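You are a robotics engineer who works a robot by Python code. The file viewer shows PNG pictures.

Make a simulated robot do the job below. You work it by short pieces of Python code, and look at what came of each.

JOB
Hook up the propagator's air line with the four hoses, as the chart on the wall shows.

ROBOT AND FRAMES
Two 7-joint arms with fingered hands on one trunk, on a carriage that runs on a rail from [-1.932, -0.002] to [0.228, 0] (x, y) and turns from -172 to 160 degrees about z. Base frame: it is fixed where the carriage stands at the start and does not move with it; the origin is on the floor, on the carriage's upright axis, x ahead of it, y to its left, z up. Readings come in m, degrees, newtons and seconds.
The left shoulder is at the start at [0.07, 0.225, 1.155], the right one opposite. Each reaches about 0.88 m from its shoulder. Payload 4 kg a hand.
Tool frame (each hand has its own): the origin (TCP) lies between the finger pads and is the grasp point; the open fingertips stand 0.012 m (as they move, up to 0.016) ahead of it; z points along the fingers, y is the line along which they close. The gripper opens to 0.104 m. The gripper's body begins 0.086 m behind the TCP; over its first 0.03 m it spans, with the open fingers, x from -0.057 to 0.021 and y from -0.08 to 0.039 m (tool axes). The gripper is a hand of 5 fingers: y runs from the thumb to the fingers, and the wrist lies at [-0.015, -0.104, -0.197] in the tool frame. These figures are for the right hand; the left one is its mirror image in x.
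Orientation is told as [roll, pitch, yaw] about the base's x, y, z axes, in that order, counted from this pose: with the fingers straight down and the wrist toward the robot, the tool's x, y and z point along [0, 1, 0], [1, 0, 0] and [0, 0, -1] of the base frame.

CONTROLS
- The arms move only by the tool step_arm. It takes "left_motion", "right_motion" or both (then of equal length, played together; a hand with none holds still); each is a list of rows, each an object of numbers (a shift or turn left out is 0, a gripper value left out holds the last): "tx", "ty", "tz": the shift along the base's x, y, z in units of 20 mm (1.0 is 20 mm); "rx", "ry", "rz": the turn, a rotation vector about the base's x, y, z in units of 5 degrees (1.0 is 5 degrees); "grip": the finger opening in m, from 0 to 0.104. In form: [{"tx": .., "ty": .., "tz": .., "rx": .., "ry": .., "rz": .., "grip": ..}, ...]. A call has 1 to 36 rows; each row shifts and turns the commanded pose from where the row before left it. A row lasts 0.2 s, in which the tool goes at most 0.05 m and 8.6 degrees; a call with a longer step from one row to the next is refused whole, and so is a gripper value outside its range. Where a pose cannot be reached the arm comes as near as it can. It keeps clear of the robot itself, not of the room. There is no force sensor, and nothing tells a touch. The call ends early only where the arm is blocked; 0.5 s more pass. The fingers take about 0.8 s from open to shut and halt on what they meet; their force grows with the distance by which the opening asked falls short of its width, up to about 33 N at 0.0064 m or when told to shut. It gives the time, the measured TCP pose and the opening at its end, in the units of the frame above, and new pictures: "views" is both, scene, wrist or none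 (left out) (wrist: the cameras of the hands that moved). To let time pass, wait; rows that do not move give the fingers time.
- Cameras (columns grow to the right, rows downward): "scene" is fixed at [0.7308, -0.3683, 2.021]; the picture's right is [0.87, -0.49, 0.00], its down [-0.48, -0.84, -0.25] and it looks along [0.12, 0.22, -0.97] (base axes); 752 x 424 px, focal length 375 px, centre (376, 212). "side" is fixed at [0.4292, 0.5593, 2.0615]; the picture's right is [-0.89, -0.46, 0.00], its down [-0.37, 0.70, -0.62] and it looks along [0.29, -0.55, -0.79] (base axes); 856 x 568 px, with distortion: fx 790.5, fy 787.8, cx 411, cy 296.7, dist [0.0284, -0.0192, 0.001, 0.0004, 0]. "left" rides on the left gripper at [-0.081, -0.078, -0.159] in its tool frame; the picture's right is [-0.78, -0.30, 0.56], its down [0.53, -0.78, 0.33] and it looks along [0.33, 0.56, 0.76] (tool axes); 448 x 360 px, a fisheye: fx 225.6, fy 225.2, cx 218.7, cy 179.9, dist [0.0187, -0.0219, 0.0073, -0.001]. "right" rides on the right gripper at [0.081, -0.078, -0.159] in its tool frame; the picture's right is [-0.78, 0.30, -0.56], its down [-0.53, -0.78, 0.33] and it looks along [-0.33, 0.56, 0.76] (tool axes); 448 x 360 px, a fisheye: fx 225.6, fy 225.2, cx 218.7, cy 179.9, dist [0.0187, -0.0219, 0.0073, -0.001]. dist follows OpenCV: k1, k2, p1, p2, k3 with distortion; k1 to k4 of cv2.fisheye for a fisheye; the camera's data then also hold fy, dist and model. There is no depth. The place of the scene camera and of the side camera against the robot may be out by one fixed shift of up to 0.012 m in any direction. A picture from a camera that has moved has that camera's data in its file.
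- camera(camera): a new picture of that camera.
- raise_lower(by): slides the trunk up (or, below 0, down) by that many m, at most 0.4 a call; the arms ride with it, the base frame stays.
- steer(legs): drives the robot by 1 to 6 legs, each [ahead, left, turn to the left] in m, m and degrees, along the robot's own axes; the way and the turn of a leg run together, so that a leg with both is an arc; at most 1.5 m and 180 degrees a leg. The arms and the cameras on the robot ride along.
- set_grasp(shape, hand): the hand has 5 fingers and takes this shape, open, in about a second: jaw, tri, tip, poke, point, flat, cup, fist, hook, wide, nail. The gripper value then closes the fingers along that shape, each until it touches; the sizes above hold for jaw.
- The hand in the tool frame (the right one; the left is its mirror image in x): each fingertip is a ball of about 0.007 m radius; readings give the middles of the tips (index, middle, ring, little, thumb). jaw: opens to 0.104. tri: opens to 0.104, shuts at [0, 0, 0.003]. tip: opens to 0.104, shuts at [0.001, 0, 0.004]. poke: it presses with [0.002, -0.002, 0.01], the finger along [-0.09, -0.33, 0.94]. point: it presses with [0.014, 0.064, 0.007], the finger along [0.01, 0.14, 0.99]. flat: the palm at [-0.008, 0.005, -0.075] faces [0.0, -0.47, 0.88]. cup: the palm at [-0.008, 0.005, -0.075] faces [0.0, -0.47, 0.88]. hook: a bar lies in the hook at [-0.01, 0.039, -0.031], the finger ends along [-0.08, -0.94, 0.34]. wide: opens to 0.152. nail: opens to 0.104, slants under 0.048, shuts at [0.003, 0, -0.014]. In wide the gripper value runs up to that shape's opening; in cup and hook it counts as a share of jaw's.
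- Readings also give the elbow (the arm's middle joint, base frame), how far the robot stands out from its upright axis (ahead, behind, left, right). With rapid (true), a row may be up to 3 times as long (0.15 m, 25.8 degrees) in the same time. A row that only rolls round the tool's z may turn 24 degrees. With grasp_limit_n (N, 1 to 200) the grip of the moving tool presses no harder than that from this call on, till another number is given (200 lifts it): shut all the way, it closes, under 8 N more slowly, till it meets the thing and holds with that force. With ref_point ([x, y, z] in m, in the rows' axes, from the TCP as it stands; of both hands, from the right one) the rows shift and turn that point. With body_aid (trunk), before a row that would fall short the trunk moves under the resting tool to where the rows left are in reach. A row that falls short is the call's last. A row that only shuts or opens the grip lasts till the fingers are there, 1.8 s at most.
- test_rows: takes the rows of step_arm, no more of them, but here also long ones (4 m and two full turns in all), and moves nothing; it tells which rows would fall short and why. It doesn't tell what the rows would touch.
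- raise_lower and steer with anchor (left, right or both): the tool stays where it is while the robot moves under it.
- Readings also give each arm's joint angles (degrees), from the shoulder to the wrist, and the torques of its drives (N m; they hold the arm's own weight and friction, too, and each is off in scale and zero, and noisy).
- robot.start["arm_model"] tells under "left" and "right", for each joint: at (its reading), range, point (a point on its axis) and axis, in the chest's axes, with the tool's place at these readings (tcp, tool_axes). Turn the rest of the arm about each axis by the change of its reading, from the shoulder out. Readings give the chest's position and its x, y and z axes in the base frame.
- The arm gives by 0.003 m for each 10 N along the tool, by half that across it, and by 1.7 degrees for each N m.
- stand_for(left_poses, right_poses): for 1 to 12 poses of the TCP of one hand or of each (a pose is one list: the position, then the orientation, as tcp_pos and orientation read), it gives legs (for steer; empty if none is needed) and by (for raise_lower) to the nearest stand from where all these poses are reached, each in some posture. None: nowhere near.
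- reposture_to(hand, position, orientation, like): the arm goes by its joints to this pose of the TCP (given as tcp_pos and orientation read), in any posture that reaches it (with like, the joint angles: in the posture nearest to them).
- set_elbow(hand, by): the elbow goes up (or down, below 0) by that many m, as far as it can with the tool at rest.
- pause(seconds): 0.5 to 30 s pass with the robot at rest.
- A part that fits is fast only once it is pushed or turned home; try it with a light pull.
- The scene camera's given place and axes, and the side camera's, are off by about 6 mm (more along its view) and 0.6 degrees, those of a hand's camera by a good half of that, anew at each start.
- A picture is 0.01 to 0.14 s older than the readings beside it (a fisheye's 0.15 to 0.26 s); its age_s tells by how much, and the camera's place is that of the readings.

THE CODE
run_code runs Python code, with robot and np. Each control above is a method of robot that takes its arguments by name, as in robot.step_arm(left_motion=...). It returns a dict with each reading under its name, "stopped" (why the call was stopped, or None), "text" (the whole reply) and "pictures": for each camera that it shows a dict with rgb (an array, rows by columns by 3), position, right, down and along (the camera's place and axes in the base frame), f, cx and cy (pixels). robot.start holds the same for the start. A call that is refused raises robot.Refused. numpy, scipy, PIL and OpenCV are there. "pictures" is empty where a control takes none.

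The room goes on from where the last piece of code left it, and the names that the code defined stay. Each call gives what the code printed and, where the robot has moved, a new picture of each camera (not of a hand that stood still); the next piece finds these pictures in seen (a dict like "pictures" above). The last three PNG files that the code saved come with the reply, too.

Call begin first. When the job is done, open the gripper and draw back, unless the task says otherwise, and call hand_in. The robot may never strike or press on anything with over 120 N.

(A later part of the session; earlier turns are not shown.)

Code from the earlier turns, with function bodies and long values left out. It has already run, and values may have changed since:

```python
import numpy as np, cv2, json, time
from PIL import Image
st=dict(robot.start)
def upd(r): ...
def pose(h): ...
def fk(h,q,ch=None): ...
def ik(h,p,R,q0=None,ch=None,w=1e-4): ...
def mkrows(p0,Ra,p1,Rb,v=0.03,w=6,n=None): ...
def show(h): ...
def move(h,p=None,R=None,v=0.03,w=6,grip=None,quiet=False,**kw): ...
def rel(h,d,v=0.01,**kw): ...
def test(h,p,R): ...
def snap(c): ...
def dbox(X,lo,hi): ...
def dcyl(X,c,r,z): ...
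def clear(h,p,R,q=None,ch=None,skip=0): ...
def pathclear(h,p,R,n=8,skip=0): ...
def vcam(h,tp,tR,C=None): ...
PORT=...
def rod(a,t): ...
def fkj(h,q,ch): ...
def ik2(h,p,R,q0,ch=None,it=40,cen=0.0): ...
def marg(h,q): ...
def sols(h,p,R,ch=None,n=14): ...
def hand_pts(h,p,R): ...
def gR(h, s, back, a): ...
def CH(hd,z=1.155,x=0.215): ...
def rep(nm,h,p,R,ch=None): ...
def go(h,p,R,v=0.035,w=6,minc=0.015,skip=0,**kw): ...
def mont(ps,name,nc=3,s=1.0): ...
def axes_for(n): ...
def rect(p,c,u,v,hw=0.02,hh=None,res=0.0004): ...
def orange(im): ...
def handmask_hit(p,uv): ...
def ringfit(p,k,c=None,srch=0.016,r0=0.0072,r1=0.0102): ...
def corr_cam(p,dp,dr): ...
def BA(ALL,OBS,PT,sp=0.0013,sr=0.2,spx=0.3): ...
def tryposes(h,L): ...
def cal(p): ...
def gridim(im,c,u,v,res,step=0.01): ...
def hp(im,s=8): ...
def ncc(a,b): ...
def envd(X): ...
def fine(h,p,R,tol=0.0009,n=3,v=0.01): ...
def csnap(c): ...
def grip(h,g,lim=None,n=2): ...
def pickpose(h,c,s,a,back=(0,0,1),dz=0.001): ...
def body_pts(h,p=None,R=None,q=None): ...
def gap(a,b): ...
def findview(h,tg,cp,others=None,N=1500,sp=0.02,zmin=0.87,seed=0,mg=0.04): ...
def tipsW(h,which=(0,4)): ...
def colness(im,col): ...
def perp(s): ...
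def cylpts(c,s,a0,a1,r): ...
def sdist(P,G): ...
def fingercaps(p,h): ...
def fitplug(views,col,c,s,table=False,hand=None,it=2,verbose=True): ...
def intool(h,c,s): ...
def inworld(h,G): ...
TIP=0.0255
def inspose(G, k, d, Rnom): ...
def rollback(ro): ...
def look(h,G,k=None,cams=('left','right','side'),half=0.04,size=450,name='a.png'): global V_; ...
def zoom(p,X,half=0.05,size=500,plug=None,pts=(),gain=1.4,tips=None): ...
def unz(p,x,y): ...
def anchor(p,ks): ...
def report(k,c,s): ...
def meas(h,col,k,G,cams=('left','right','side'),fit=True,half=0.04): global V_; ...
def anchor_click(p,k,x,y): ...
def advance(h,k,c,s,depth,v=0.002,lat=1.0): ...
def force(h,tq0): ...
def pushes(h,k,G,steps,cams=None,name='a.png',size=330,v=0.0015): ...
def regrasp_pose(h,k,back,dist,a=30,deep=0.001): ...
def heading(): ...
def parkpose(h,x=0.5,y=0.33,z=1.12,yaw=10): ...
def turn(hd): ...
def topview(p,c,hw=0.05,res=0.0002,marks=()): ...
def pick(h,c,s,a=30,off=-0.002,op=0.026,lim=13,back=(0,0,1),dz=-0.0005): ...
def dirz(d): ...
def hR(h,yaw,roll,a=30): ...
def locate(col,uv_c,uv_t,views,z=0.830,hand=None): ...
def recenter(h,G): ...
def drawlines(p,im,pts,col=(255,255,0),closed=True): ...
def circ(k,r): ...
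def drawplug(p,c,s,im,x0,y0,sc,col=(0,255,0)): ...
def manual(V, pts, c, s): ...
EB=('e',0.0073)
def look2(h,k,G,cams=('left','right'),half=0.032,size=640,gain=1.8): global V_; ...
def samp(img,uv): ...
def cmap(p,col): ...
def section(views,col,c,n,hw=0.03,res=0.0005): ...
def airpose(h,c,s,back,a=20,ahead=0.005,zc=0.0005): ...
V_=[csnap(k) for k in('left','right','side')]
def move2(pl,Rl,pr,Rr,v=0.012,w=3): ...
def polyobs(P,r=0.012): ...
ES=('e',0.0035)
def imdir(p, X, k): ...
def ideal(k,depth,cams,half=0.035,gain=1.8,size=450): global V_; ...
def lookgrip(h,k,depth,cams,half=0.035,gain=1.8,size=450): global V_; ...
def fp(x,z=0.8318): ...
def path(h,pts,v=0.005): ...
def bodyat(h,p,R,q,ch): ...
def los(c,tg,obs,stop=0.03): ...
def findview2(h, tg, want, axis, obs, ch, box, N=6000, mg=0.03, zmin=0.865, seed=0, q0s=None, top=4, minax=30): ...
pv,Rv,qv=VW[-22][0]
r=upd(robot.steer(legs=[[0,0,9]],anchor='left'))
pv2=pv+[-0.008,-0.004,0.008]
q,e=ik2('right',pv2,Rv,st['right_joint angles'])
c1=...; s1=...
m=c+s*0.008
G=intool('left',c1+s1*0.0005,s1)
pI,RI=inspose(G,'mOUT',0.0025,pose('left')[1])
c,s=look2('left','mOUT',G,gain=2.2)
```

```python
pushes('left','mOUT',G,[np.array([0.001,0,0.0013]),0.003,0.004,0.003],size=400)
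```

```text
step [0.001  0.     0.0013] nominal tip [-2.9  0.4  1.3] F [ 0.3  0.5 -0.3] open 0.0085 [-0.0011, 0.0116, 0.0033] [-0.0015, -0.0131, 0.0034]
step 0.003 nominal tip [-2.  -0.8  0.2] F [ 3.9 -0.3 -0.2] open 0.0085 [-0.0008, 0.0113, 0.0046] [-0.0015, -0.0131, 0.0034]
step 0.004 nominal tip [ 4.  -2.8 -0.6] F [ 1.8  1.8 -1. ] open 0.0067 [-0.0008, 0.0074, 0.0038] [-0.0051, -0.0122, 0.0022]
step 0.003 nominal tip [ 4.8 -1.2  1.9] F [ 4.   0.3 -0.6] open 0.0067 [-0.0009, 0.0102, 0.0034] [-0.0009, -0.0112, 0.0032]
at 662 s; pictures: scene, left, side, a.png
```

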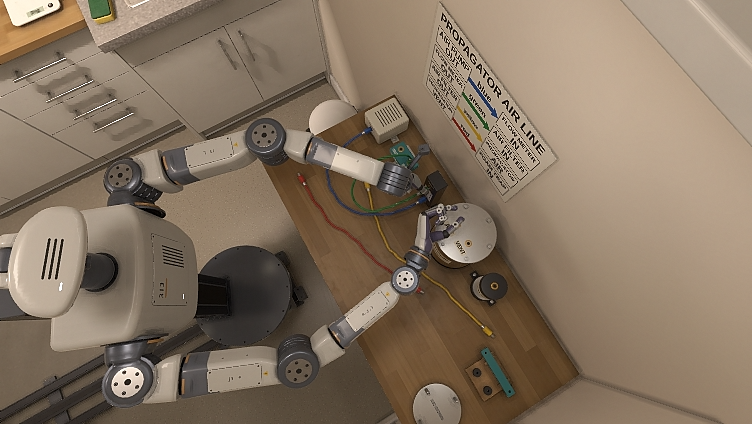

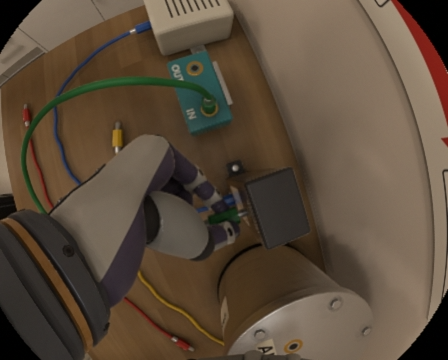

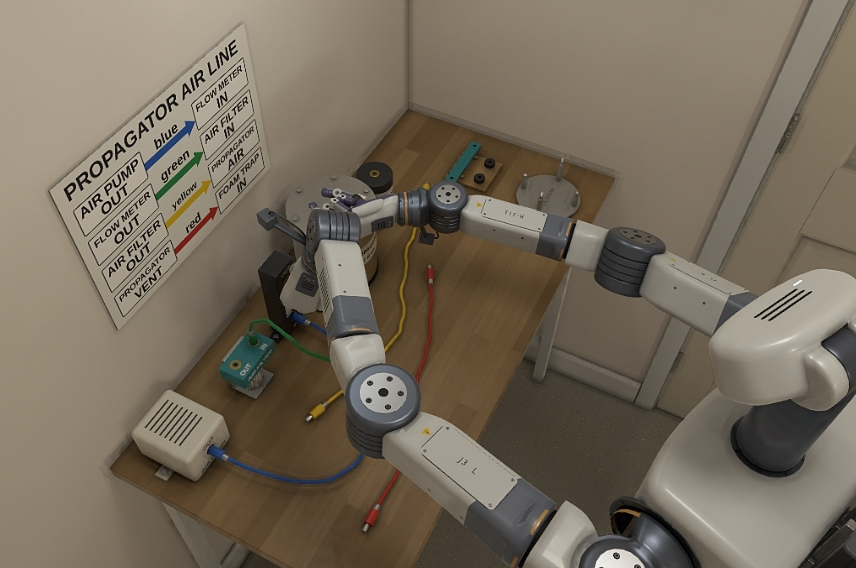

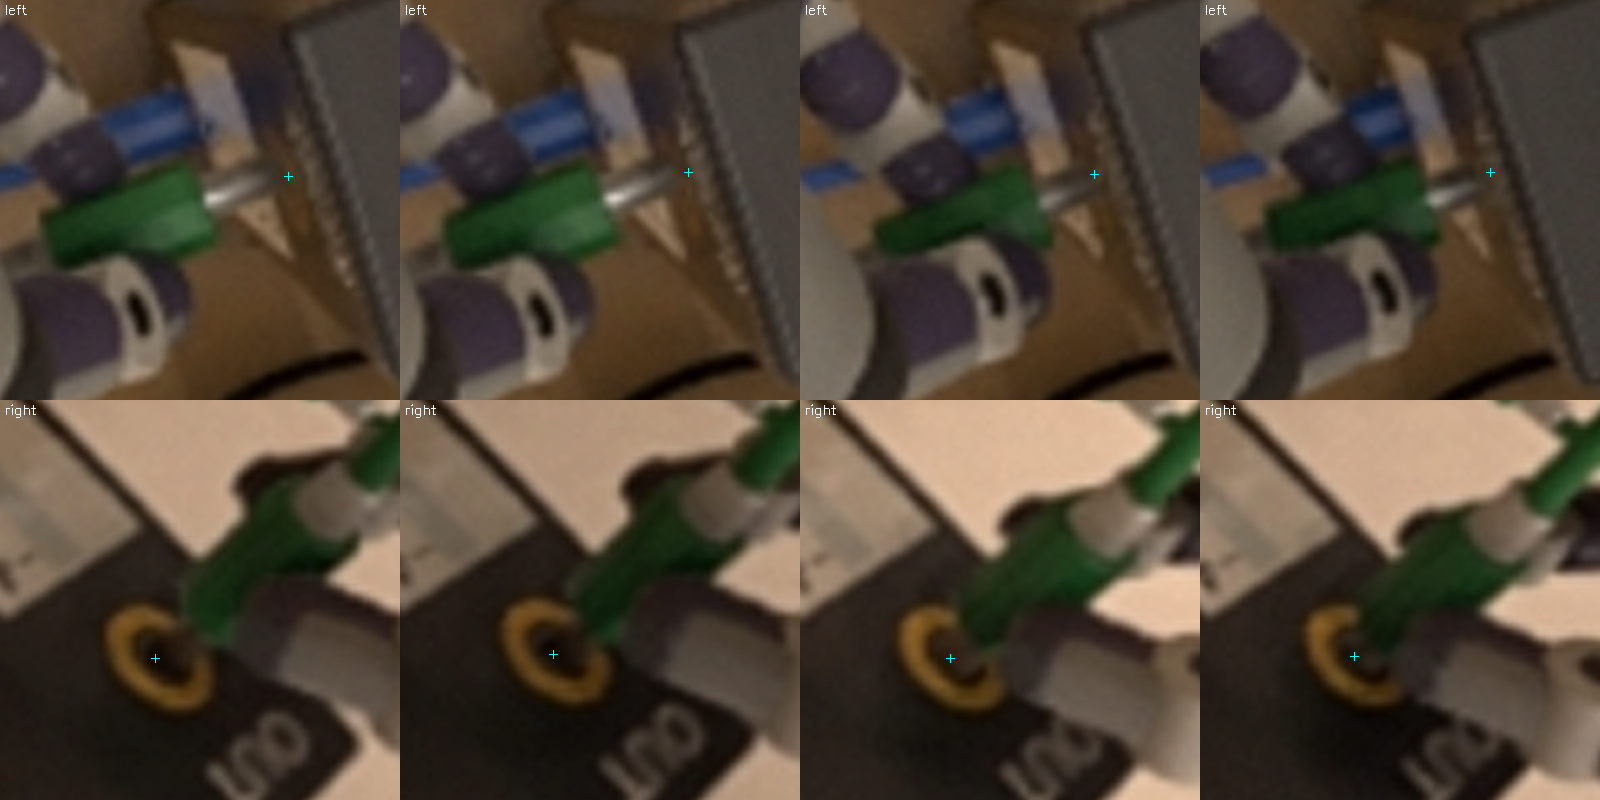

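```python
V_=[csnap('left'),csnap('right')]
n=np.array([1.,0,0]); c0=PORT['mOUT']+n*(0.002-TIP); m=c0+n*0.006
T=tipsW('left'); print(np.round((np.array(T)-PORT['mOUT'])*1000,1))
ims=[]
for p in V_:
    im=zoom(p,m,0.032,640,(c0,n),[PORT['mOUT']]+T,gain=2.6); ims.append(im)
mont(ims+[zoom(p,m,0.032,640,gain=2.6) for p in V_],'a.png',2)
```

```text
[[-23.1   9.3  -2.6]
 [-23.2  -7.9  10.1]]
at 662 s; pictures: a.png
```

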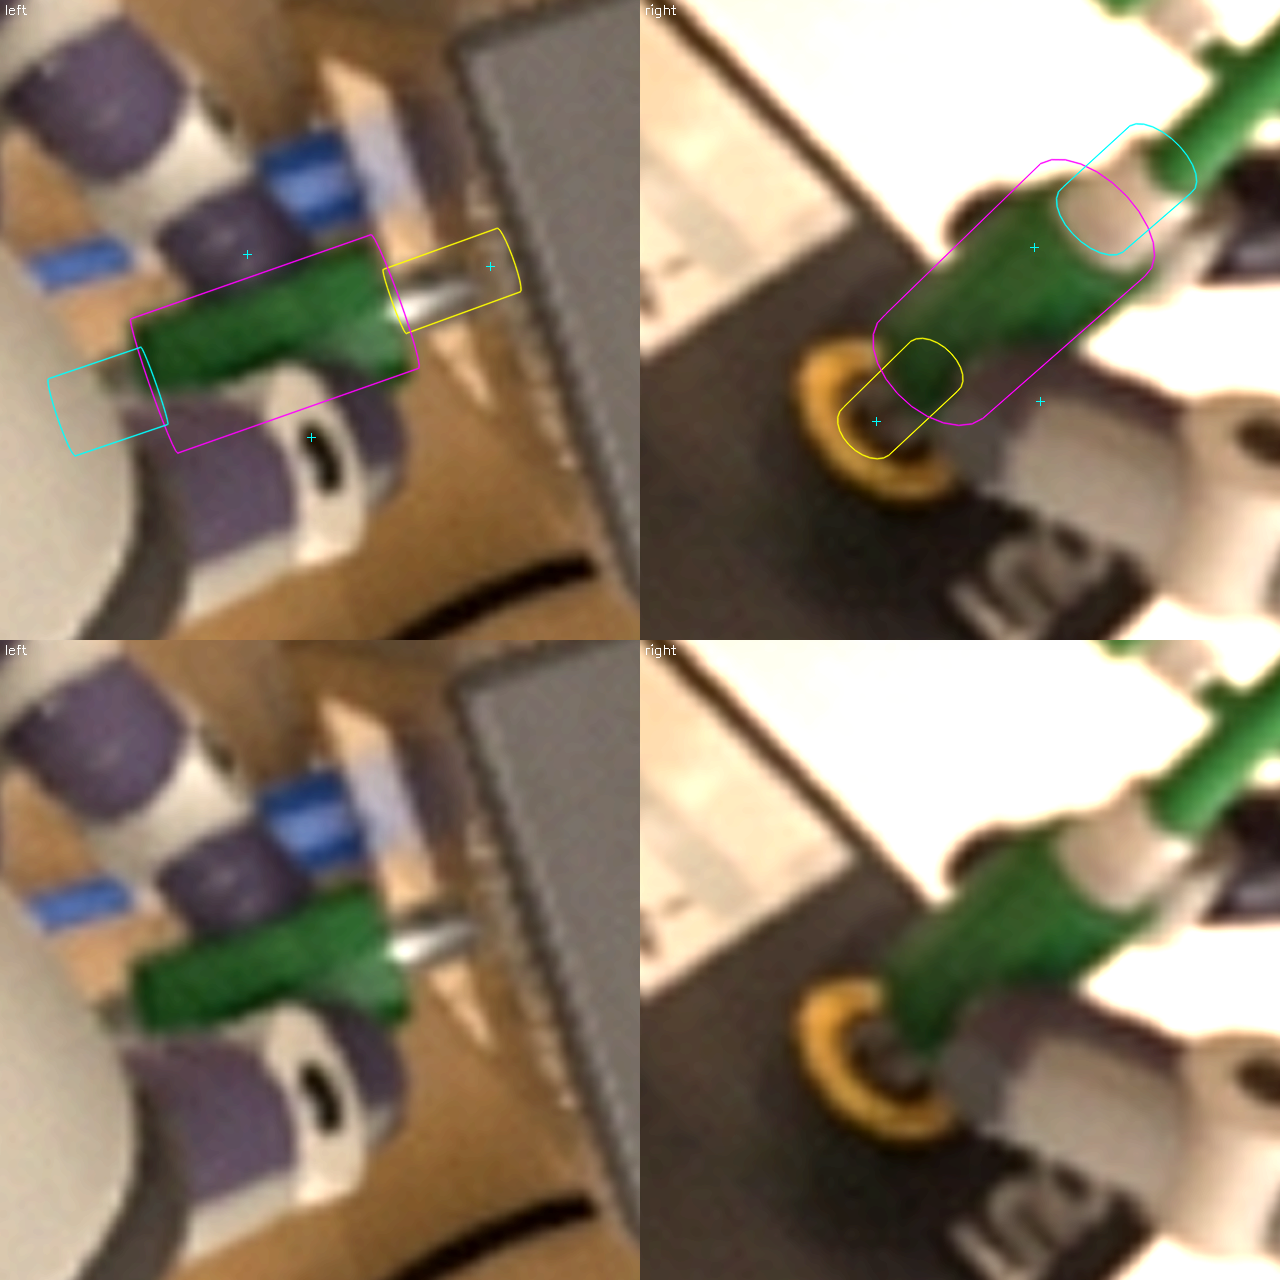

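```python
anchor_click(V_[0],'mOUT',492,270); anchor_click(V_[1],'mOUT',238,421)
c1,s1=manual(V_,[(0,140,323,EB),(0,350,247,EB),(0,405,385,EB),(0,386,315,0.013),(0,470,288,None),(1,472,218,-0.013),(1,530,168,-0.023),(1,245,325,EB),(1,380,200,EB),(1,500,295,EB),(1,440,350,EB)],c0,n)
report('mOUT',c1,s1)
p,R=pose('left'); T=np.array(tipsW('left')); print('plug centre rel tips mid, tool axes',np.round(R.T@(c1-T.mean(0))*1000,1),'s tool',R.T@s1)
mont([zoom(p,m,0.032,640,(c1,s1),[PORT['mOUT']],gain=2.6) for p in V_],'a.png',2)
```

```text
manual [ 1.0162 -0.144   0.9662] [ 1.     -0.0036 -0.0067] tip [ 1.0417 -0.1441  0.966 ] res 0.71
tip rel port mm [ 0.9 -0.5  0.8] depth 0.9 angle 0.4 s [ 1.     -0.0036 -0.0067]
plug centre rel tips mid, tool axes [2.6 0.7 1.9] s tool [-0.8925  0.0038  0.4511]
at 662 s; pictures: a.png
```

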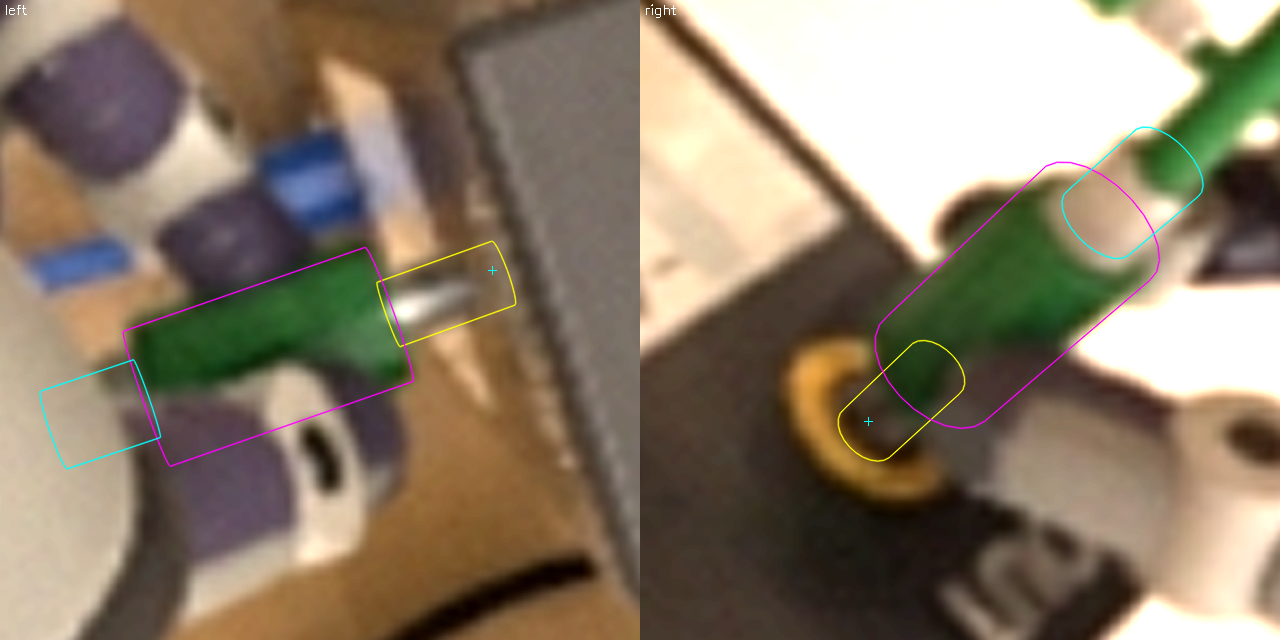

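```python
G=intool('left',c1,s1)
pushes('left','mOUT',G,[np.array([0.0005,0.0007,-0.0012]),0.002],size=600)
```

```text
step [ 0.0005  0.0007 -0.0012] nominal tip [ 1.2 -0.3  0.4] F [ 0.4  0.4 -1.1] open 0.0068 [-0.0011, 0.0097, 0.0036] [-0.0009, -0.0112, 0.0032]
step 0.002 nominal tip [ 4.2 -0.2 -1.6] F [ 1.8  0.5 -1.3] open 0.0068 [-0.0011, 0.0097, 0.0036] [-0.0009, -0.0112, 0.0032]
at 664 s; pictures: scene, side, a.png
```

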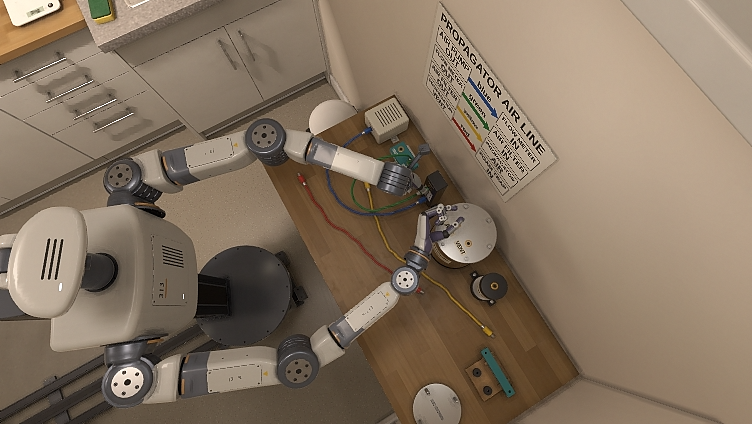

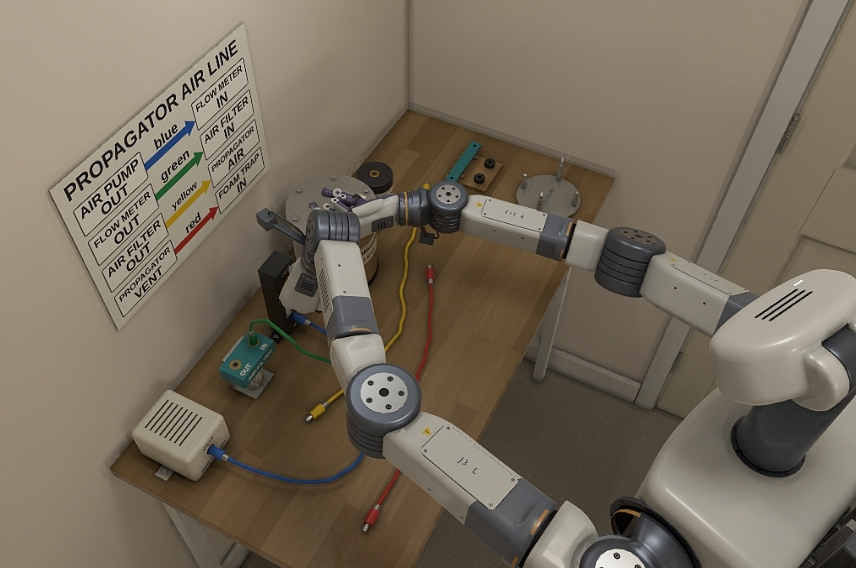

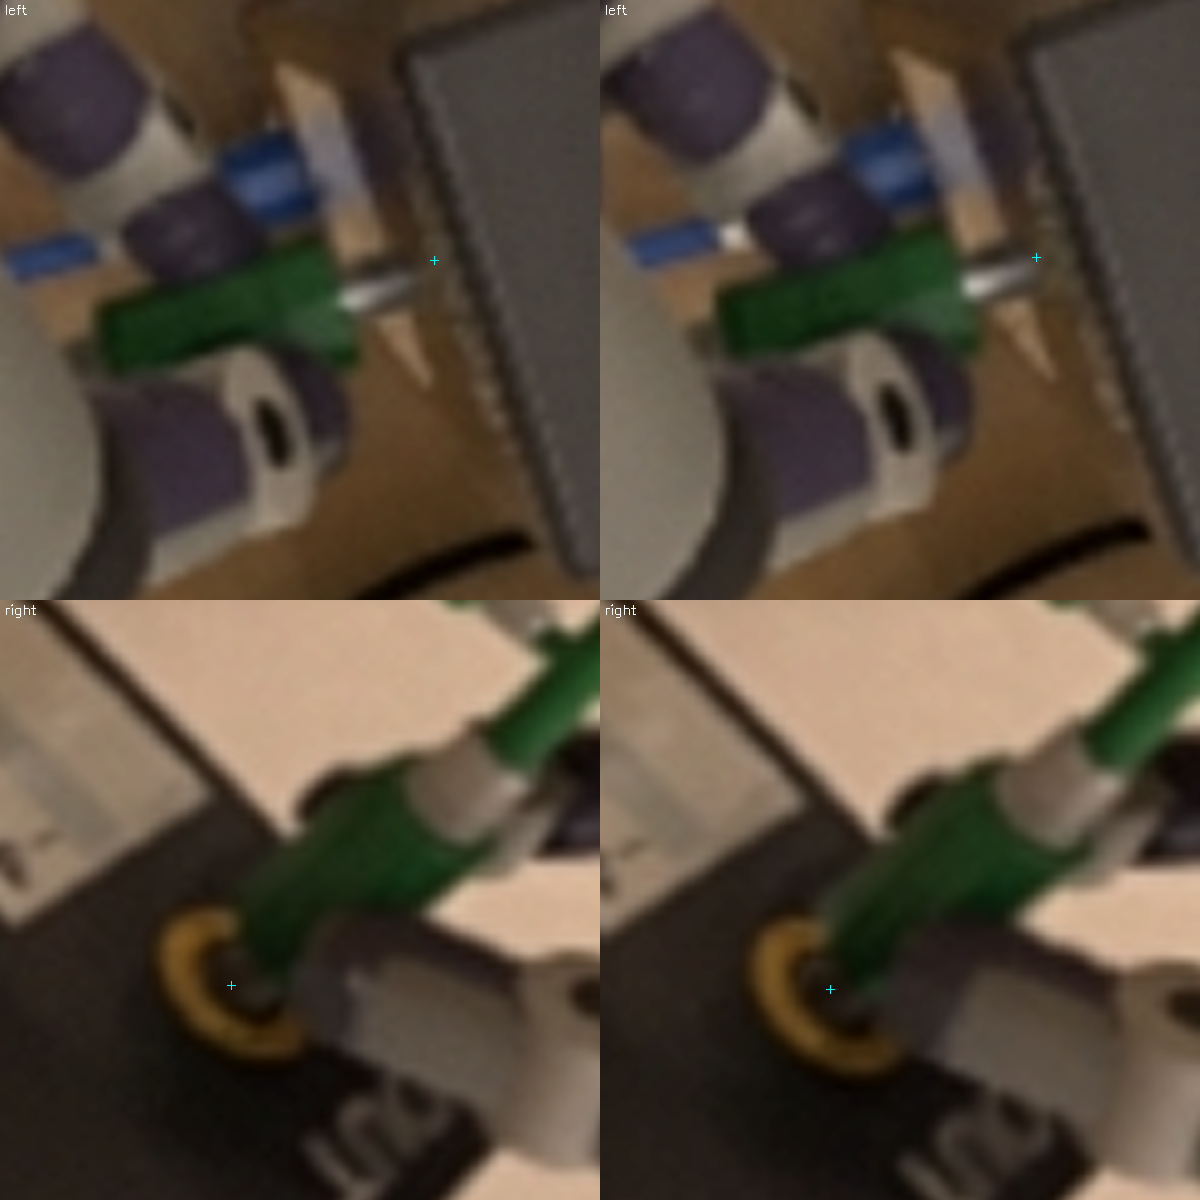

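```python
pushes('left','mOUT',G,[0.002,0.002],size=600)
```

```text
step 0.002 nominal tip [ 6.3  0.9 -1.1] F [-0.2 -0.7  0.3] open 0.0068 [-0.0011, 0.0097, 0.0036] [-0.0012, -0.0107, 0.0028]
step 0.002 nominal tip [ 8.1  0.5 -1.4] F [ 2.3 -1.4  0.1] open 0.0068 [-0.0011, 0.0097, 0.0036] [-0.0012, -0.0107, 0.0028]
at 665 s; pictures: scene, left, side, a.png
```

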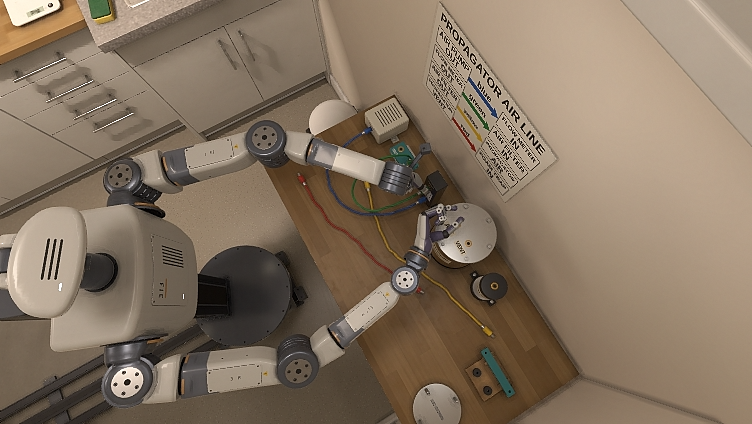

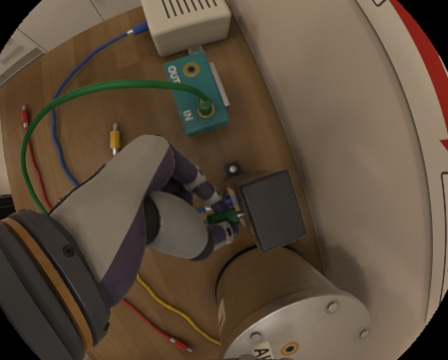

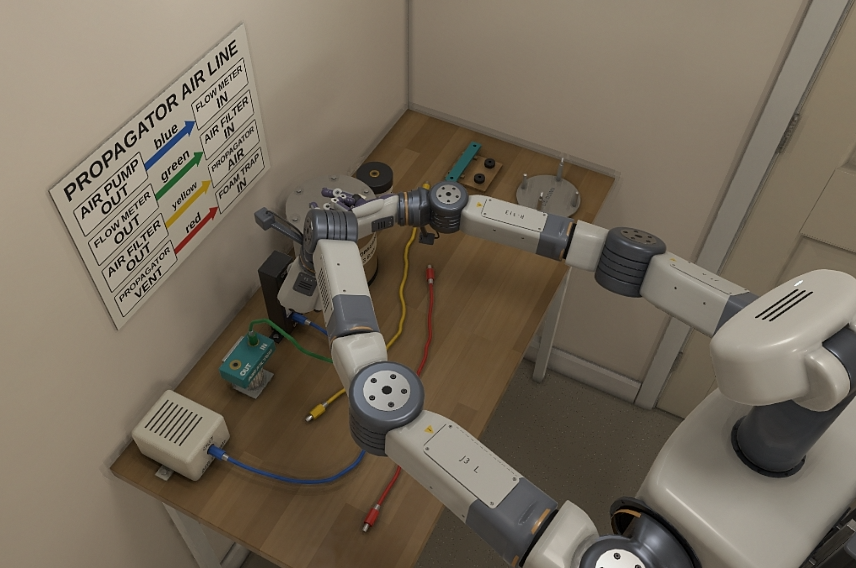

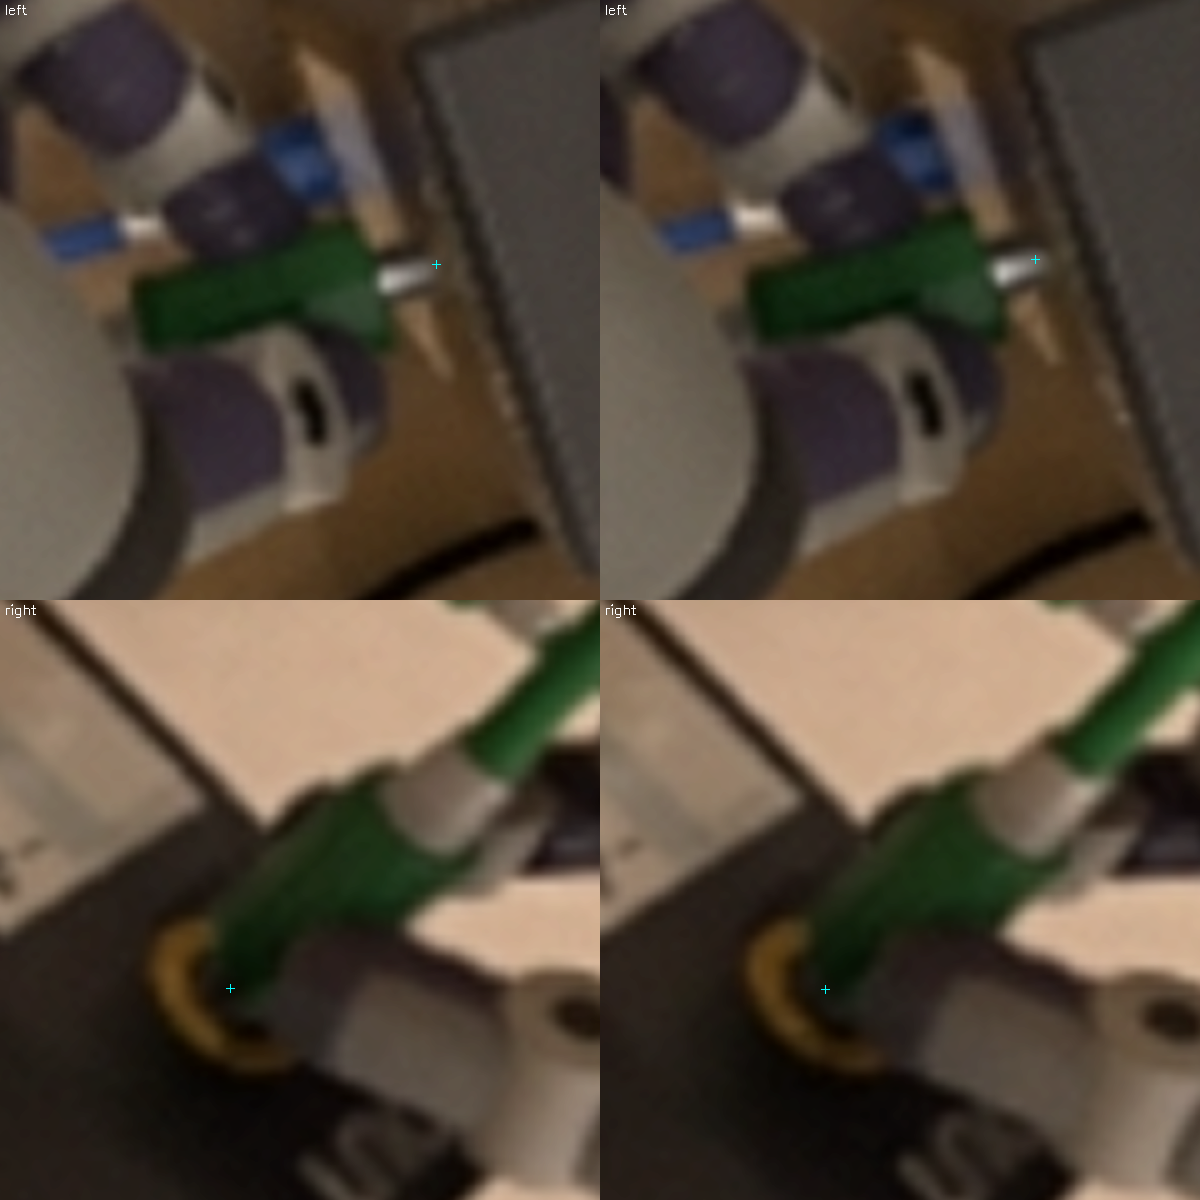

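```python
pushes('left','mOUT',G,[np.array([0.002,0,0.0005])],size=400,name='b.png')
rel('left',[-0.002,0,0],v=0.003)
grip('left',0.026,lim=14)
lookgrip('left','mOUT',0.008,['left','right'],size=640)
```

```text
step [0.002  0.     0.0005] nominal tip [ 7.8  0.2 -1. ] F [1.5 0.5 1.8] open 0.0075 [-0.0011, 0.0097, 0.0036] [-0.0015, -0.0105, 0.0013]
left opening 0.0279 tips [-0.0007, 0.0212, 0.0045] [0.0092, -0.0039, -0.047] [0.0006, -0.0212, 0.0028]
tips mid rel port mm [-14.2   1.4   0. ]
at 668 s; pictures: scene, left, side, b.png, a.png
```

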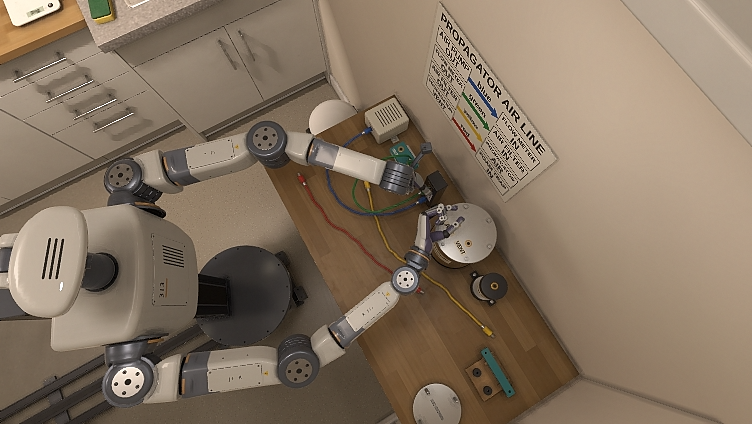

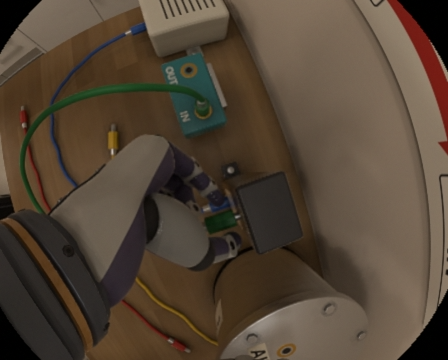

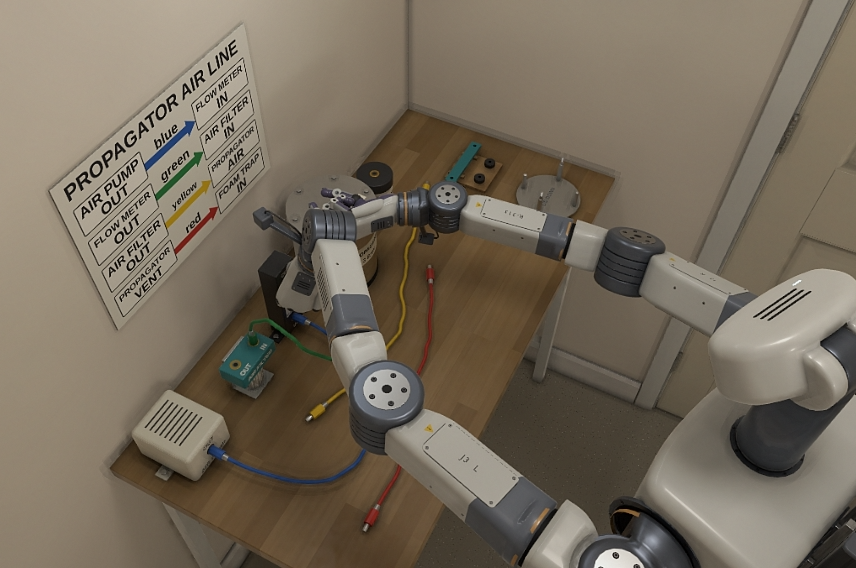

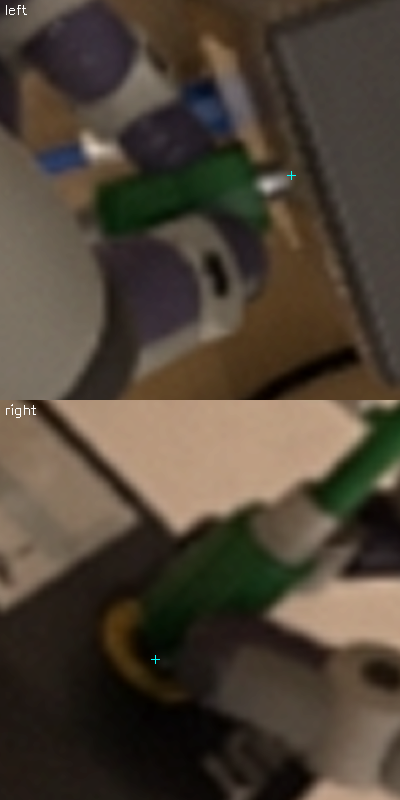

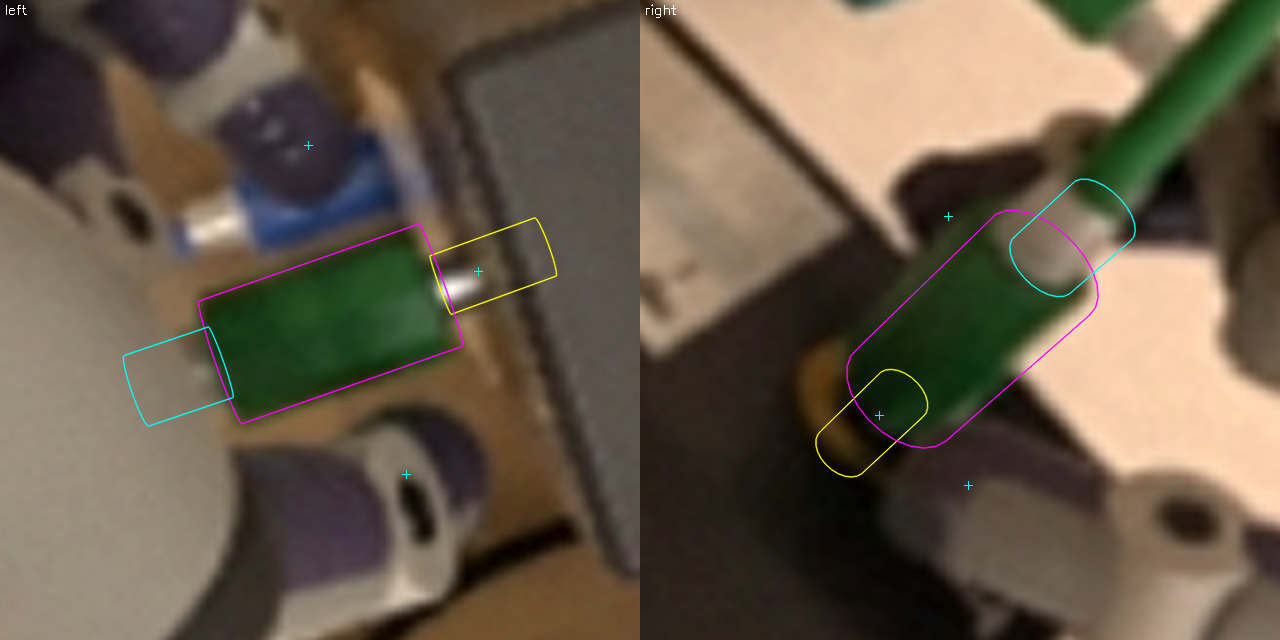

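```python
p,R=pose('left'); T=np.mean(tipsW('left'),0)
fine('left',p+PORT['mOUT']+[-0.023,0,-0.0003]-T,R,v=0.004,n=2)
lookgrip('left','mOUT',0.008,['left','right'],size=640)
grip('left',0,lim=10); grip('left',0,lim=26)
G=intool('left',PORT['mOUT']+[-0.0175,0,0],[1,0,0])
Image.open('a.png').save('b.png')
lookgrip('left','mOUT',0.008,['left','right'],size=640)
```

```text
fine left [ 1.0157 -0.1425  0.9684] err [-0.5 -0.8  0.9] [ 0.2 -0.   0.1] q [92.1, 11.4, -92.4, 42.6, -106.2, 80.5, -20.9]
tips mid rel port mm [-23.5  -0.8   0.6]
left opening 0.0113 tips [-0.0009, 0.012, 0.0041] [0.0089, -0.0036, -0.0589] [0.0003, -0.0128, 0.0017]
left opening 0.0091 tips [-0.001, 0.011, 0.0038] [0.0088, -0.0013, -0.0588] [0.0006, -0.0122, 0.0022]
tips mid rel port mm [-23.5  -1.1   1. ]
at 673 s; pictures: scene, left, side, b.png, a.png
```

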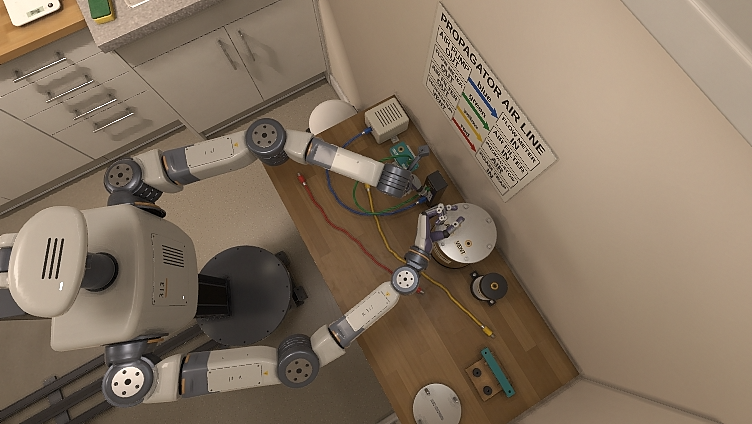

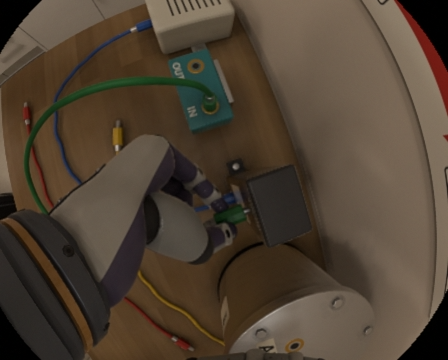

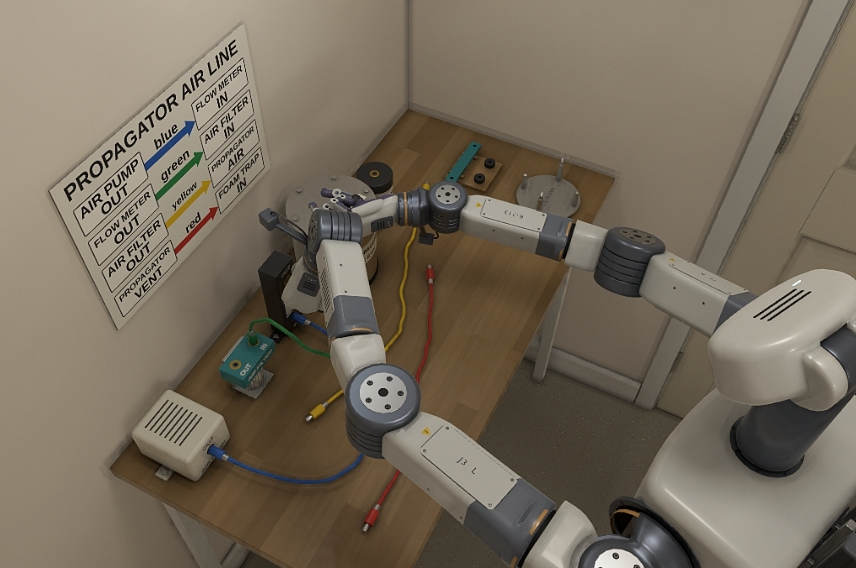

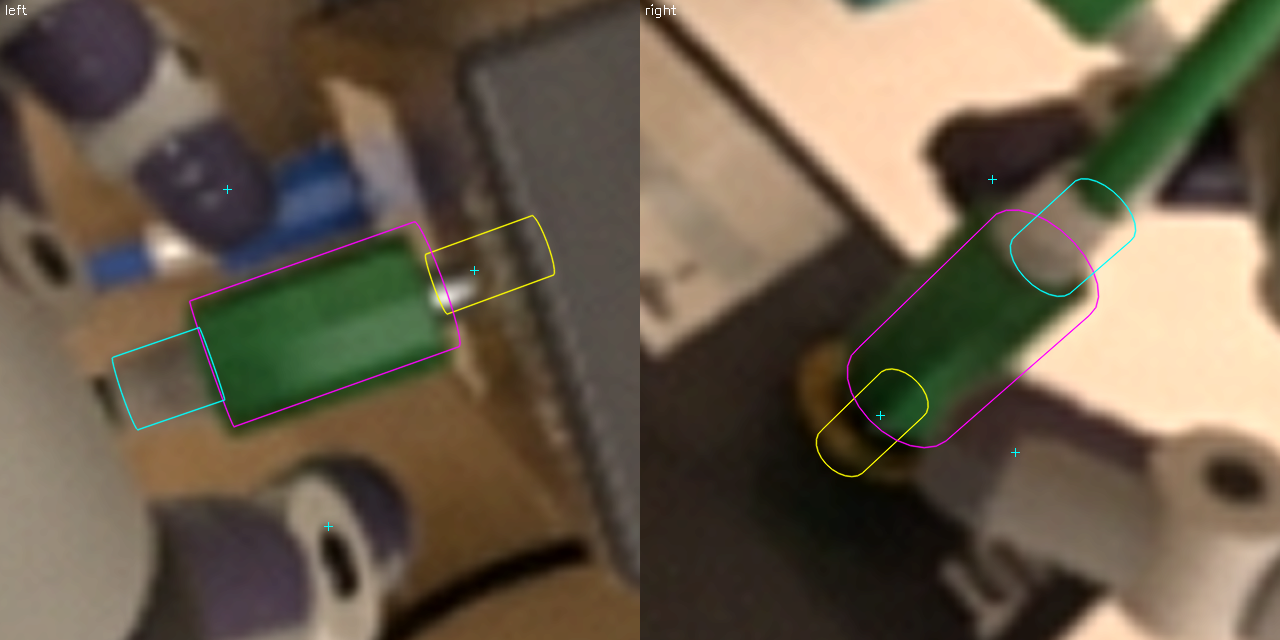

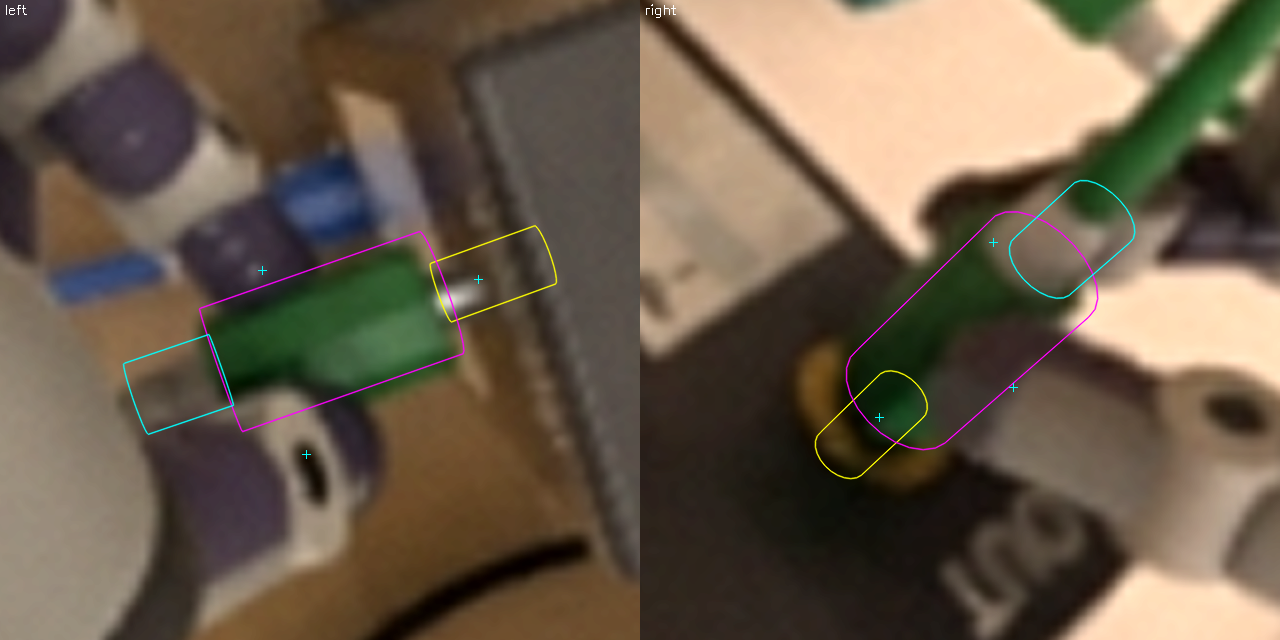

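```python
pushes('left','mOUT',G,[np.array([0.002,0.0005,0.0012]),0.003,0.003,0.002],size=400)
```

```text
step [0.002  0.0005 0.0012] nominal tip [ 9.3 -0.2  2.4] F [2.2 0.4 2.4] open 0.0089 [-0.0006, 0.0121, 0.0041] [-0.0001, -0.0111, 0.0021]
step 0.003 nominal tip [9.4 0.2 2.2] F [ 9.6 -1.9  1.2] open 0.0088 [-0.0006, 0.0121, 0.0041] [-0.0001, -0.0111, 0.0021]
step 0.003 nominal tip [12.9  1.   2.2] F [ 8.  -1.3  0.2] open 0.0087 [-0.0006, 0.0121, 0.0041] [0.0006, -0.0112, 0.0029]
step 0.002 nominal tip [13.6 -0.2  1.2] F [ 8.5 -1.3  1.5] open 0.0087 [-0.0006, 0.0121, 0.0041] [0.0006, -0.0112, 0.0029]
at 677 s; pictures: scene, left, side, a.png
```

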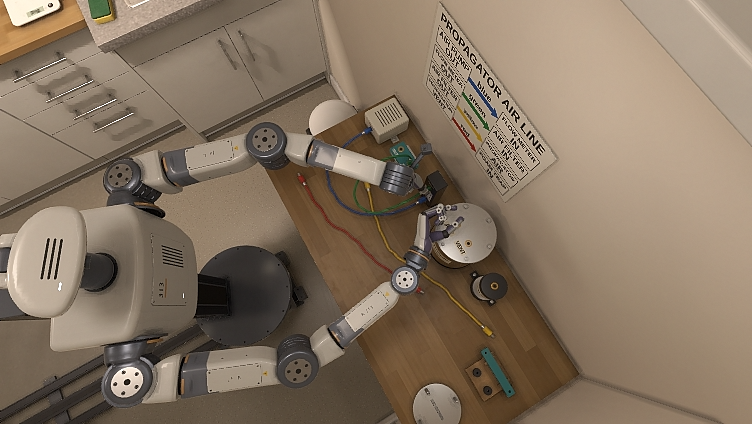

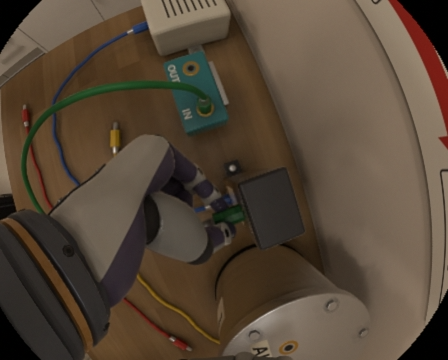

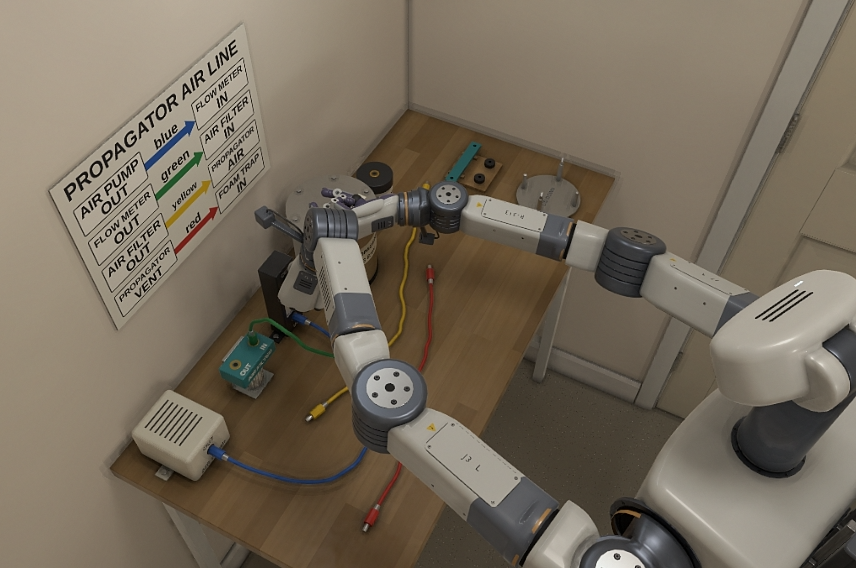

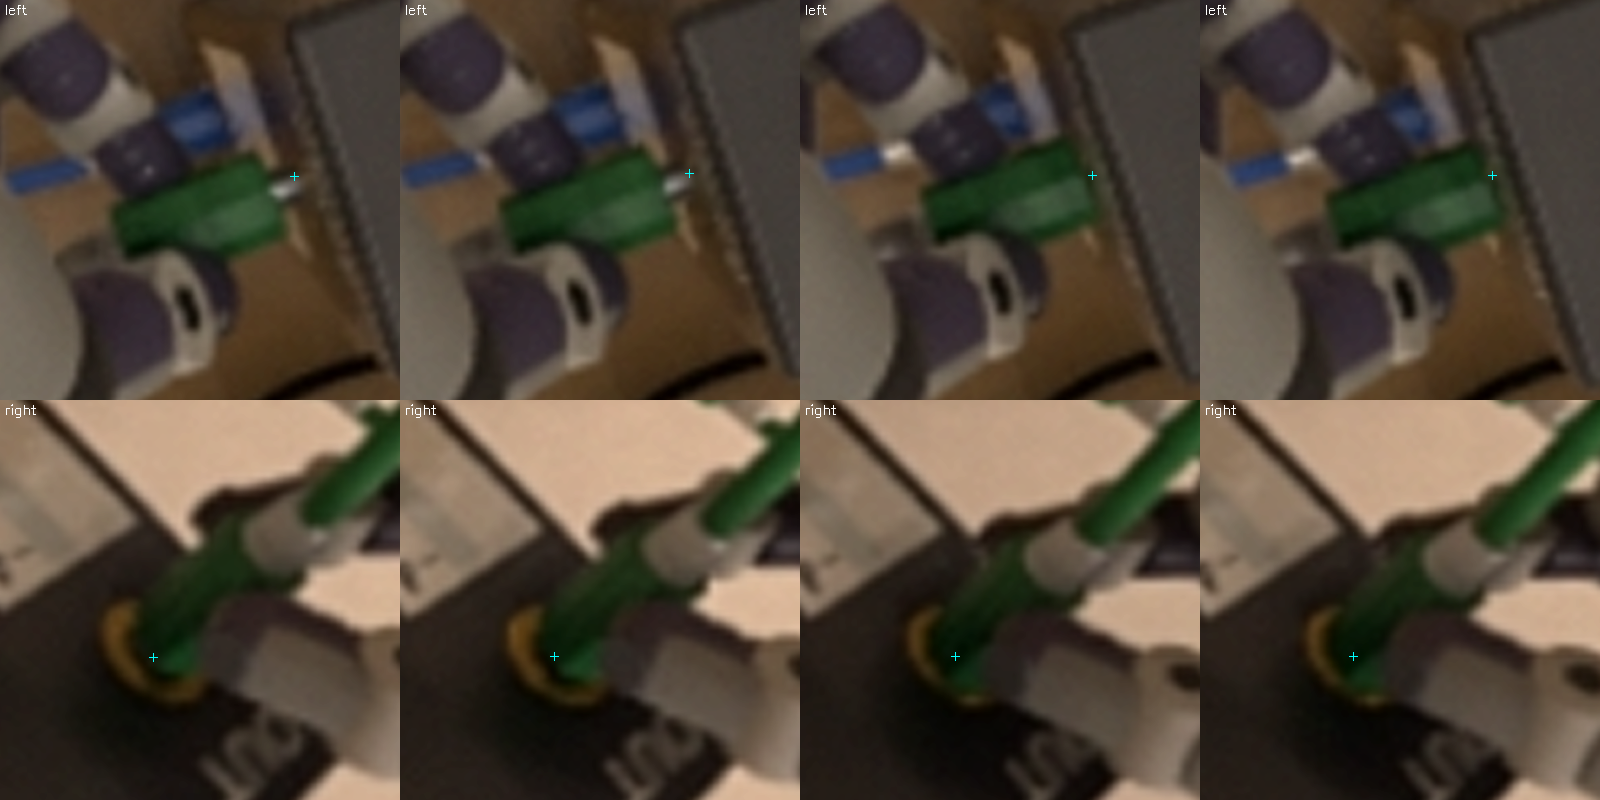

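```python
pushes('left','mOUT',G,[0.0015,-0.005,-0.004,-0.003,0.004],size=330,v=0.003)
```

```text
step 0.0015 nominal tip [14.1 -0.4  1.5] F [ 3.2 -1.4  1.7] open 0.0084 [-0.0006, 0.0121, 0.0041] [0.0006, -0.0112, 0.0029]
step -0.005 nominal tip [14.   0.7  1.5] F [-4.1  0.3 -0.2] open 0.0084 [-0.0006, 0.0121, 0.0041] [0.0, -0.0117, 0.0012]
step -0.004 nominal tip [12.   1.4  1.8] F [-12.1   2.8  -1. ] open 0.0083 [-0.0006, 0.0121, 0.0041] [-0.0009, -0.0109, 0.0023]
step -0.003 nominal tip [11.1 -0.1  1.7] F [-16.4   4.4  -1. ] open 0.008 [-0.0013, 0.0108, 0.004] [-0.0019, -0.0122, 0.0021]
step 0.004 nominal tip [12.9  0.5  1.7] F [-10.2   2.3   0.3] open 0.008 [-0.0013, 0.0108, 0.004] [-0.0012, -0.012, 0.002]
at 681 s; pictures: scene, side, a.png
```

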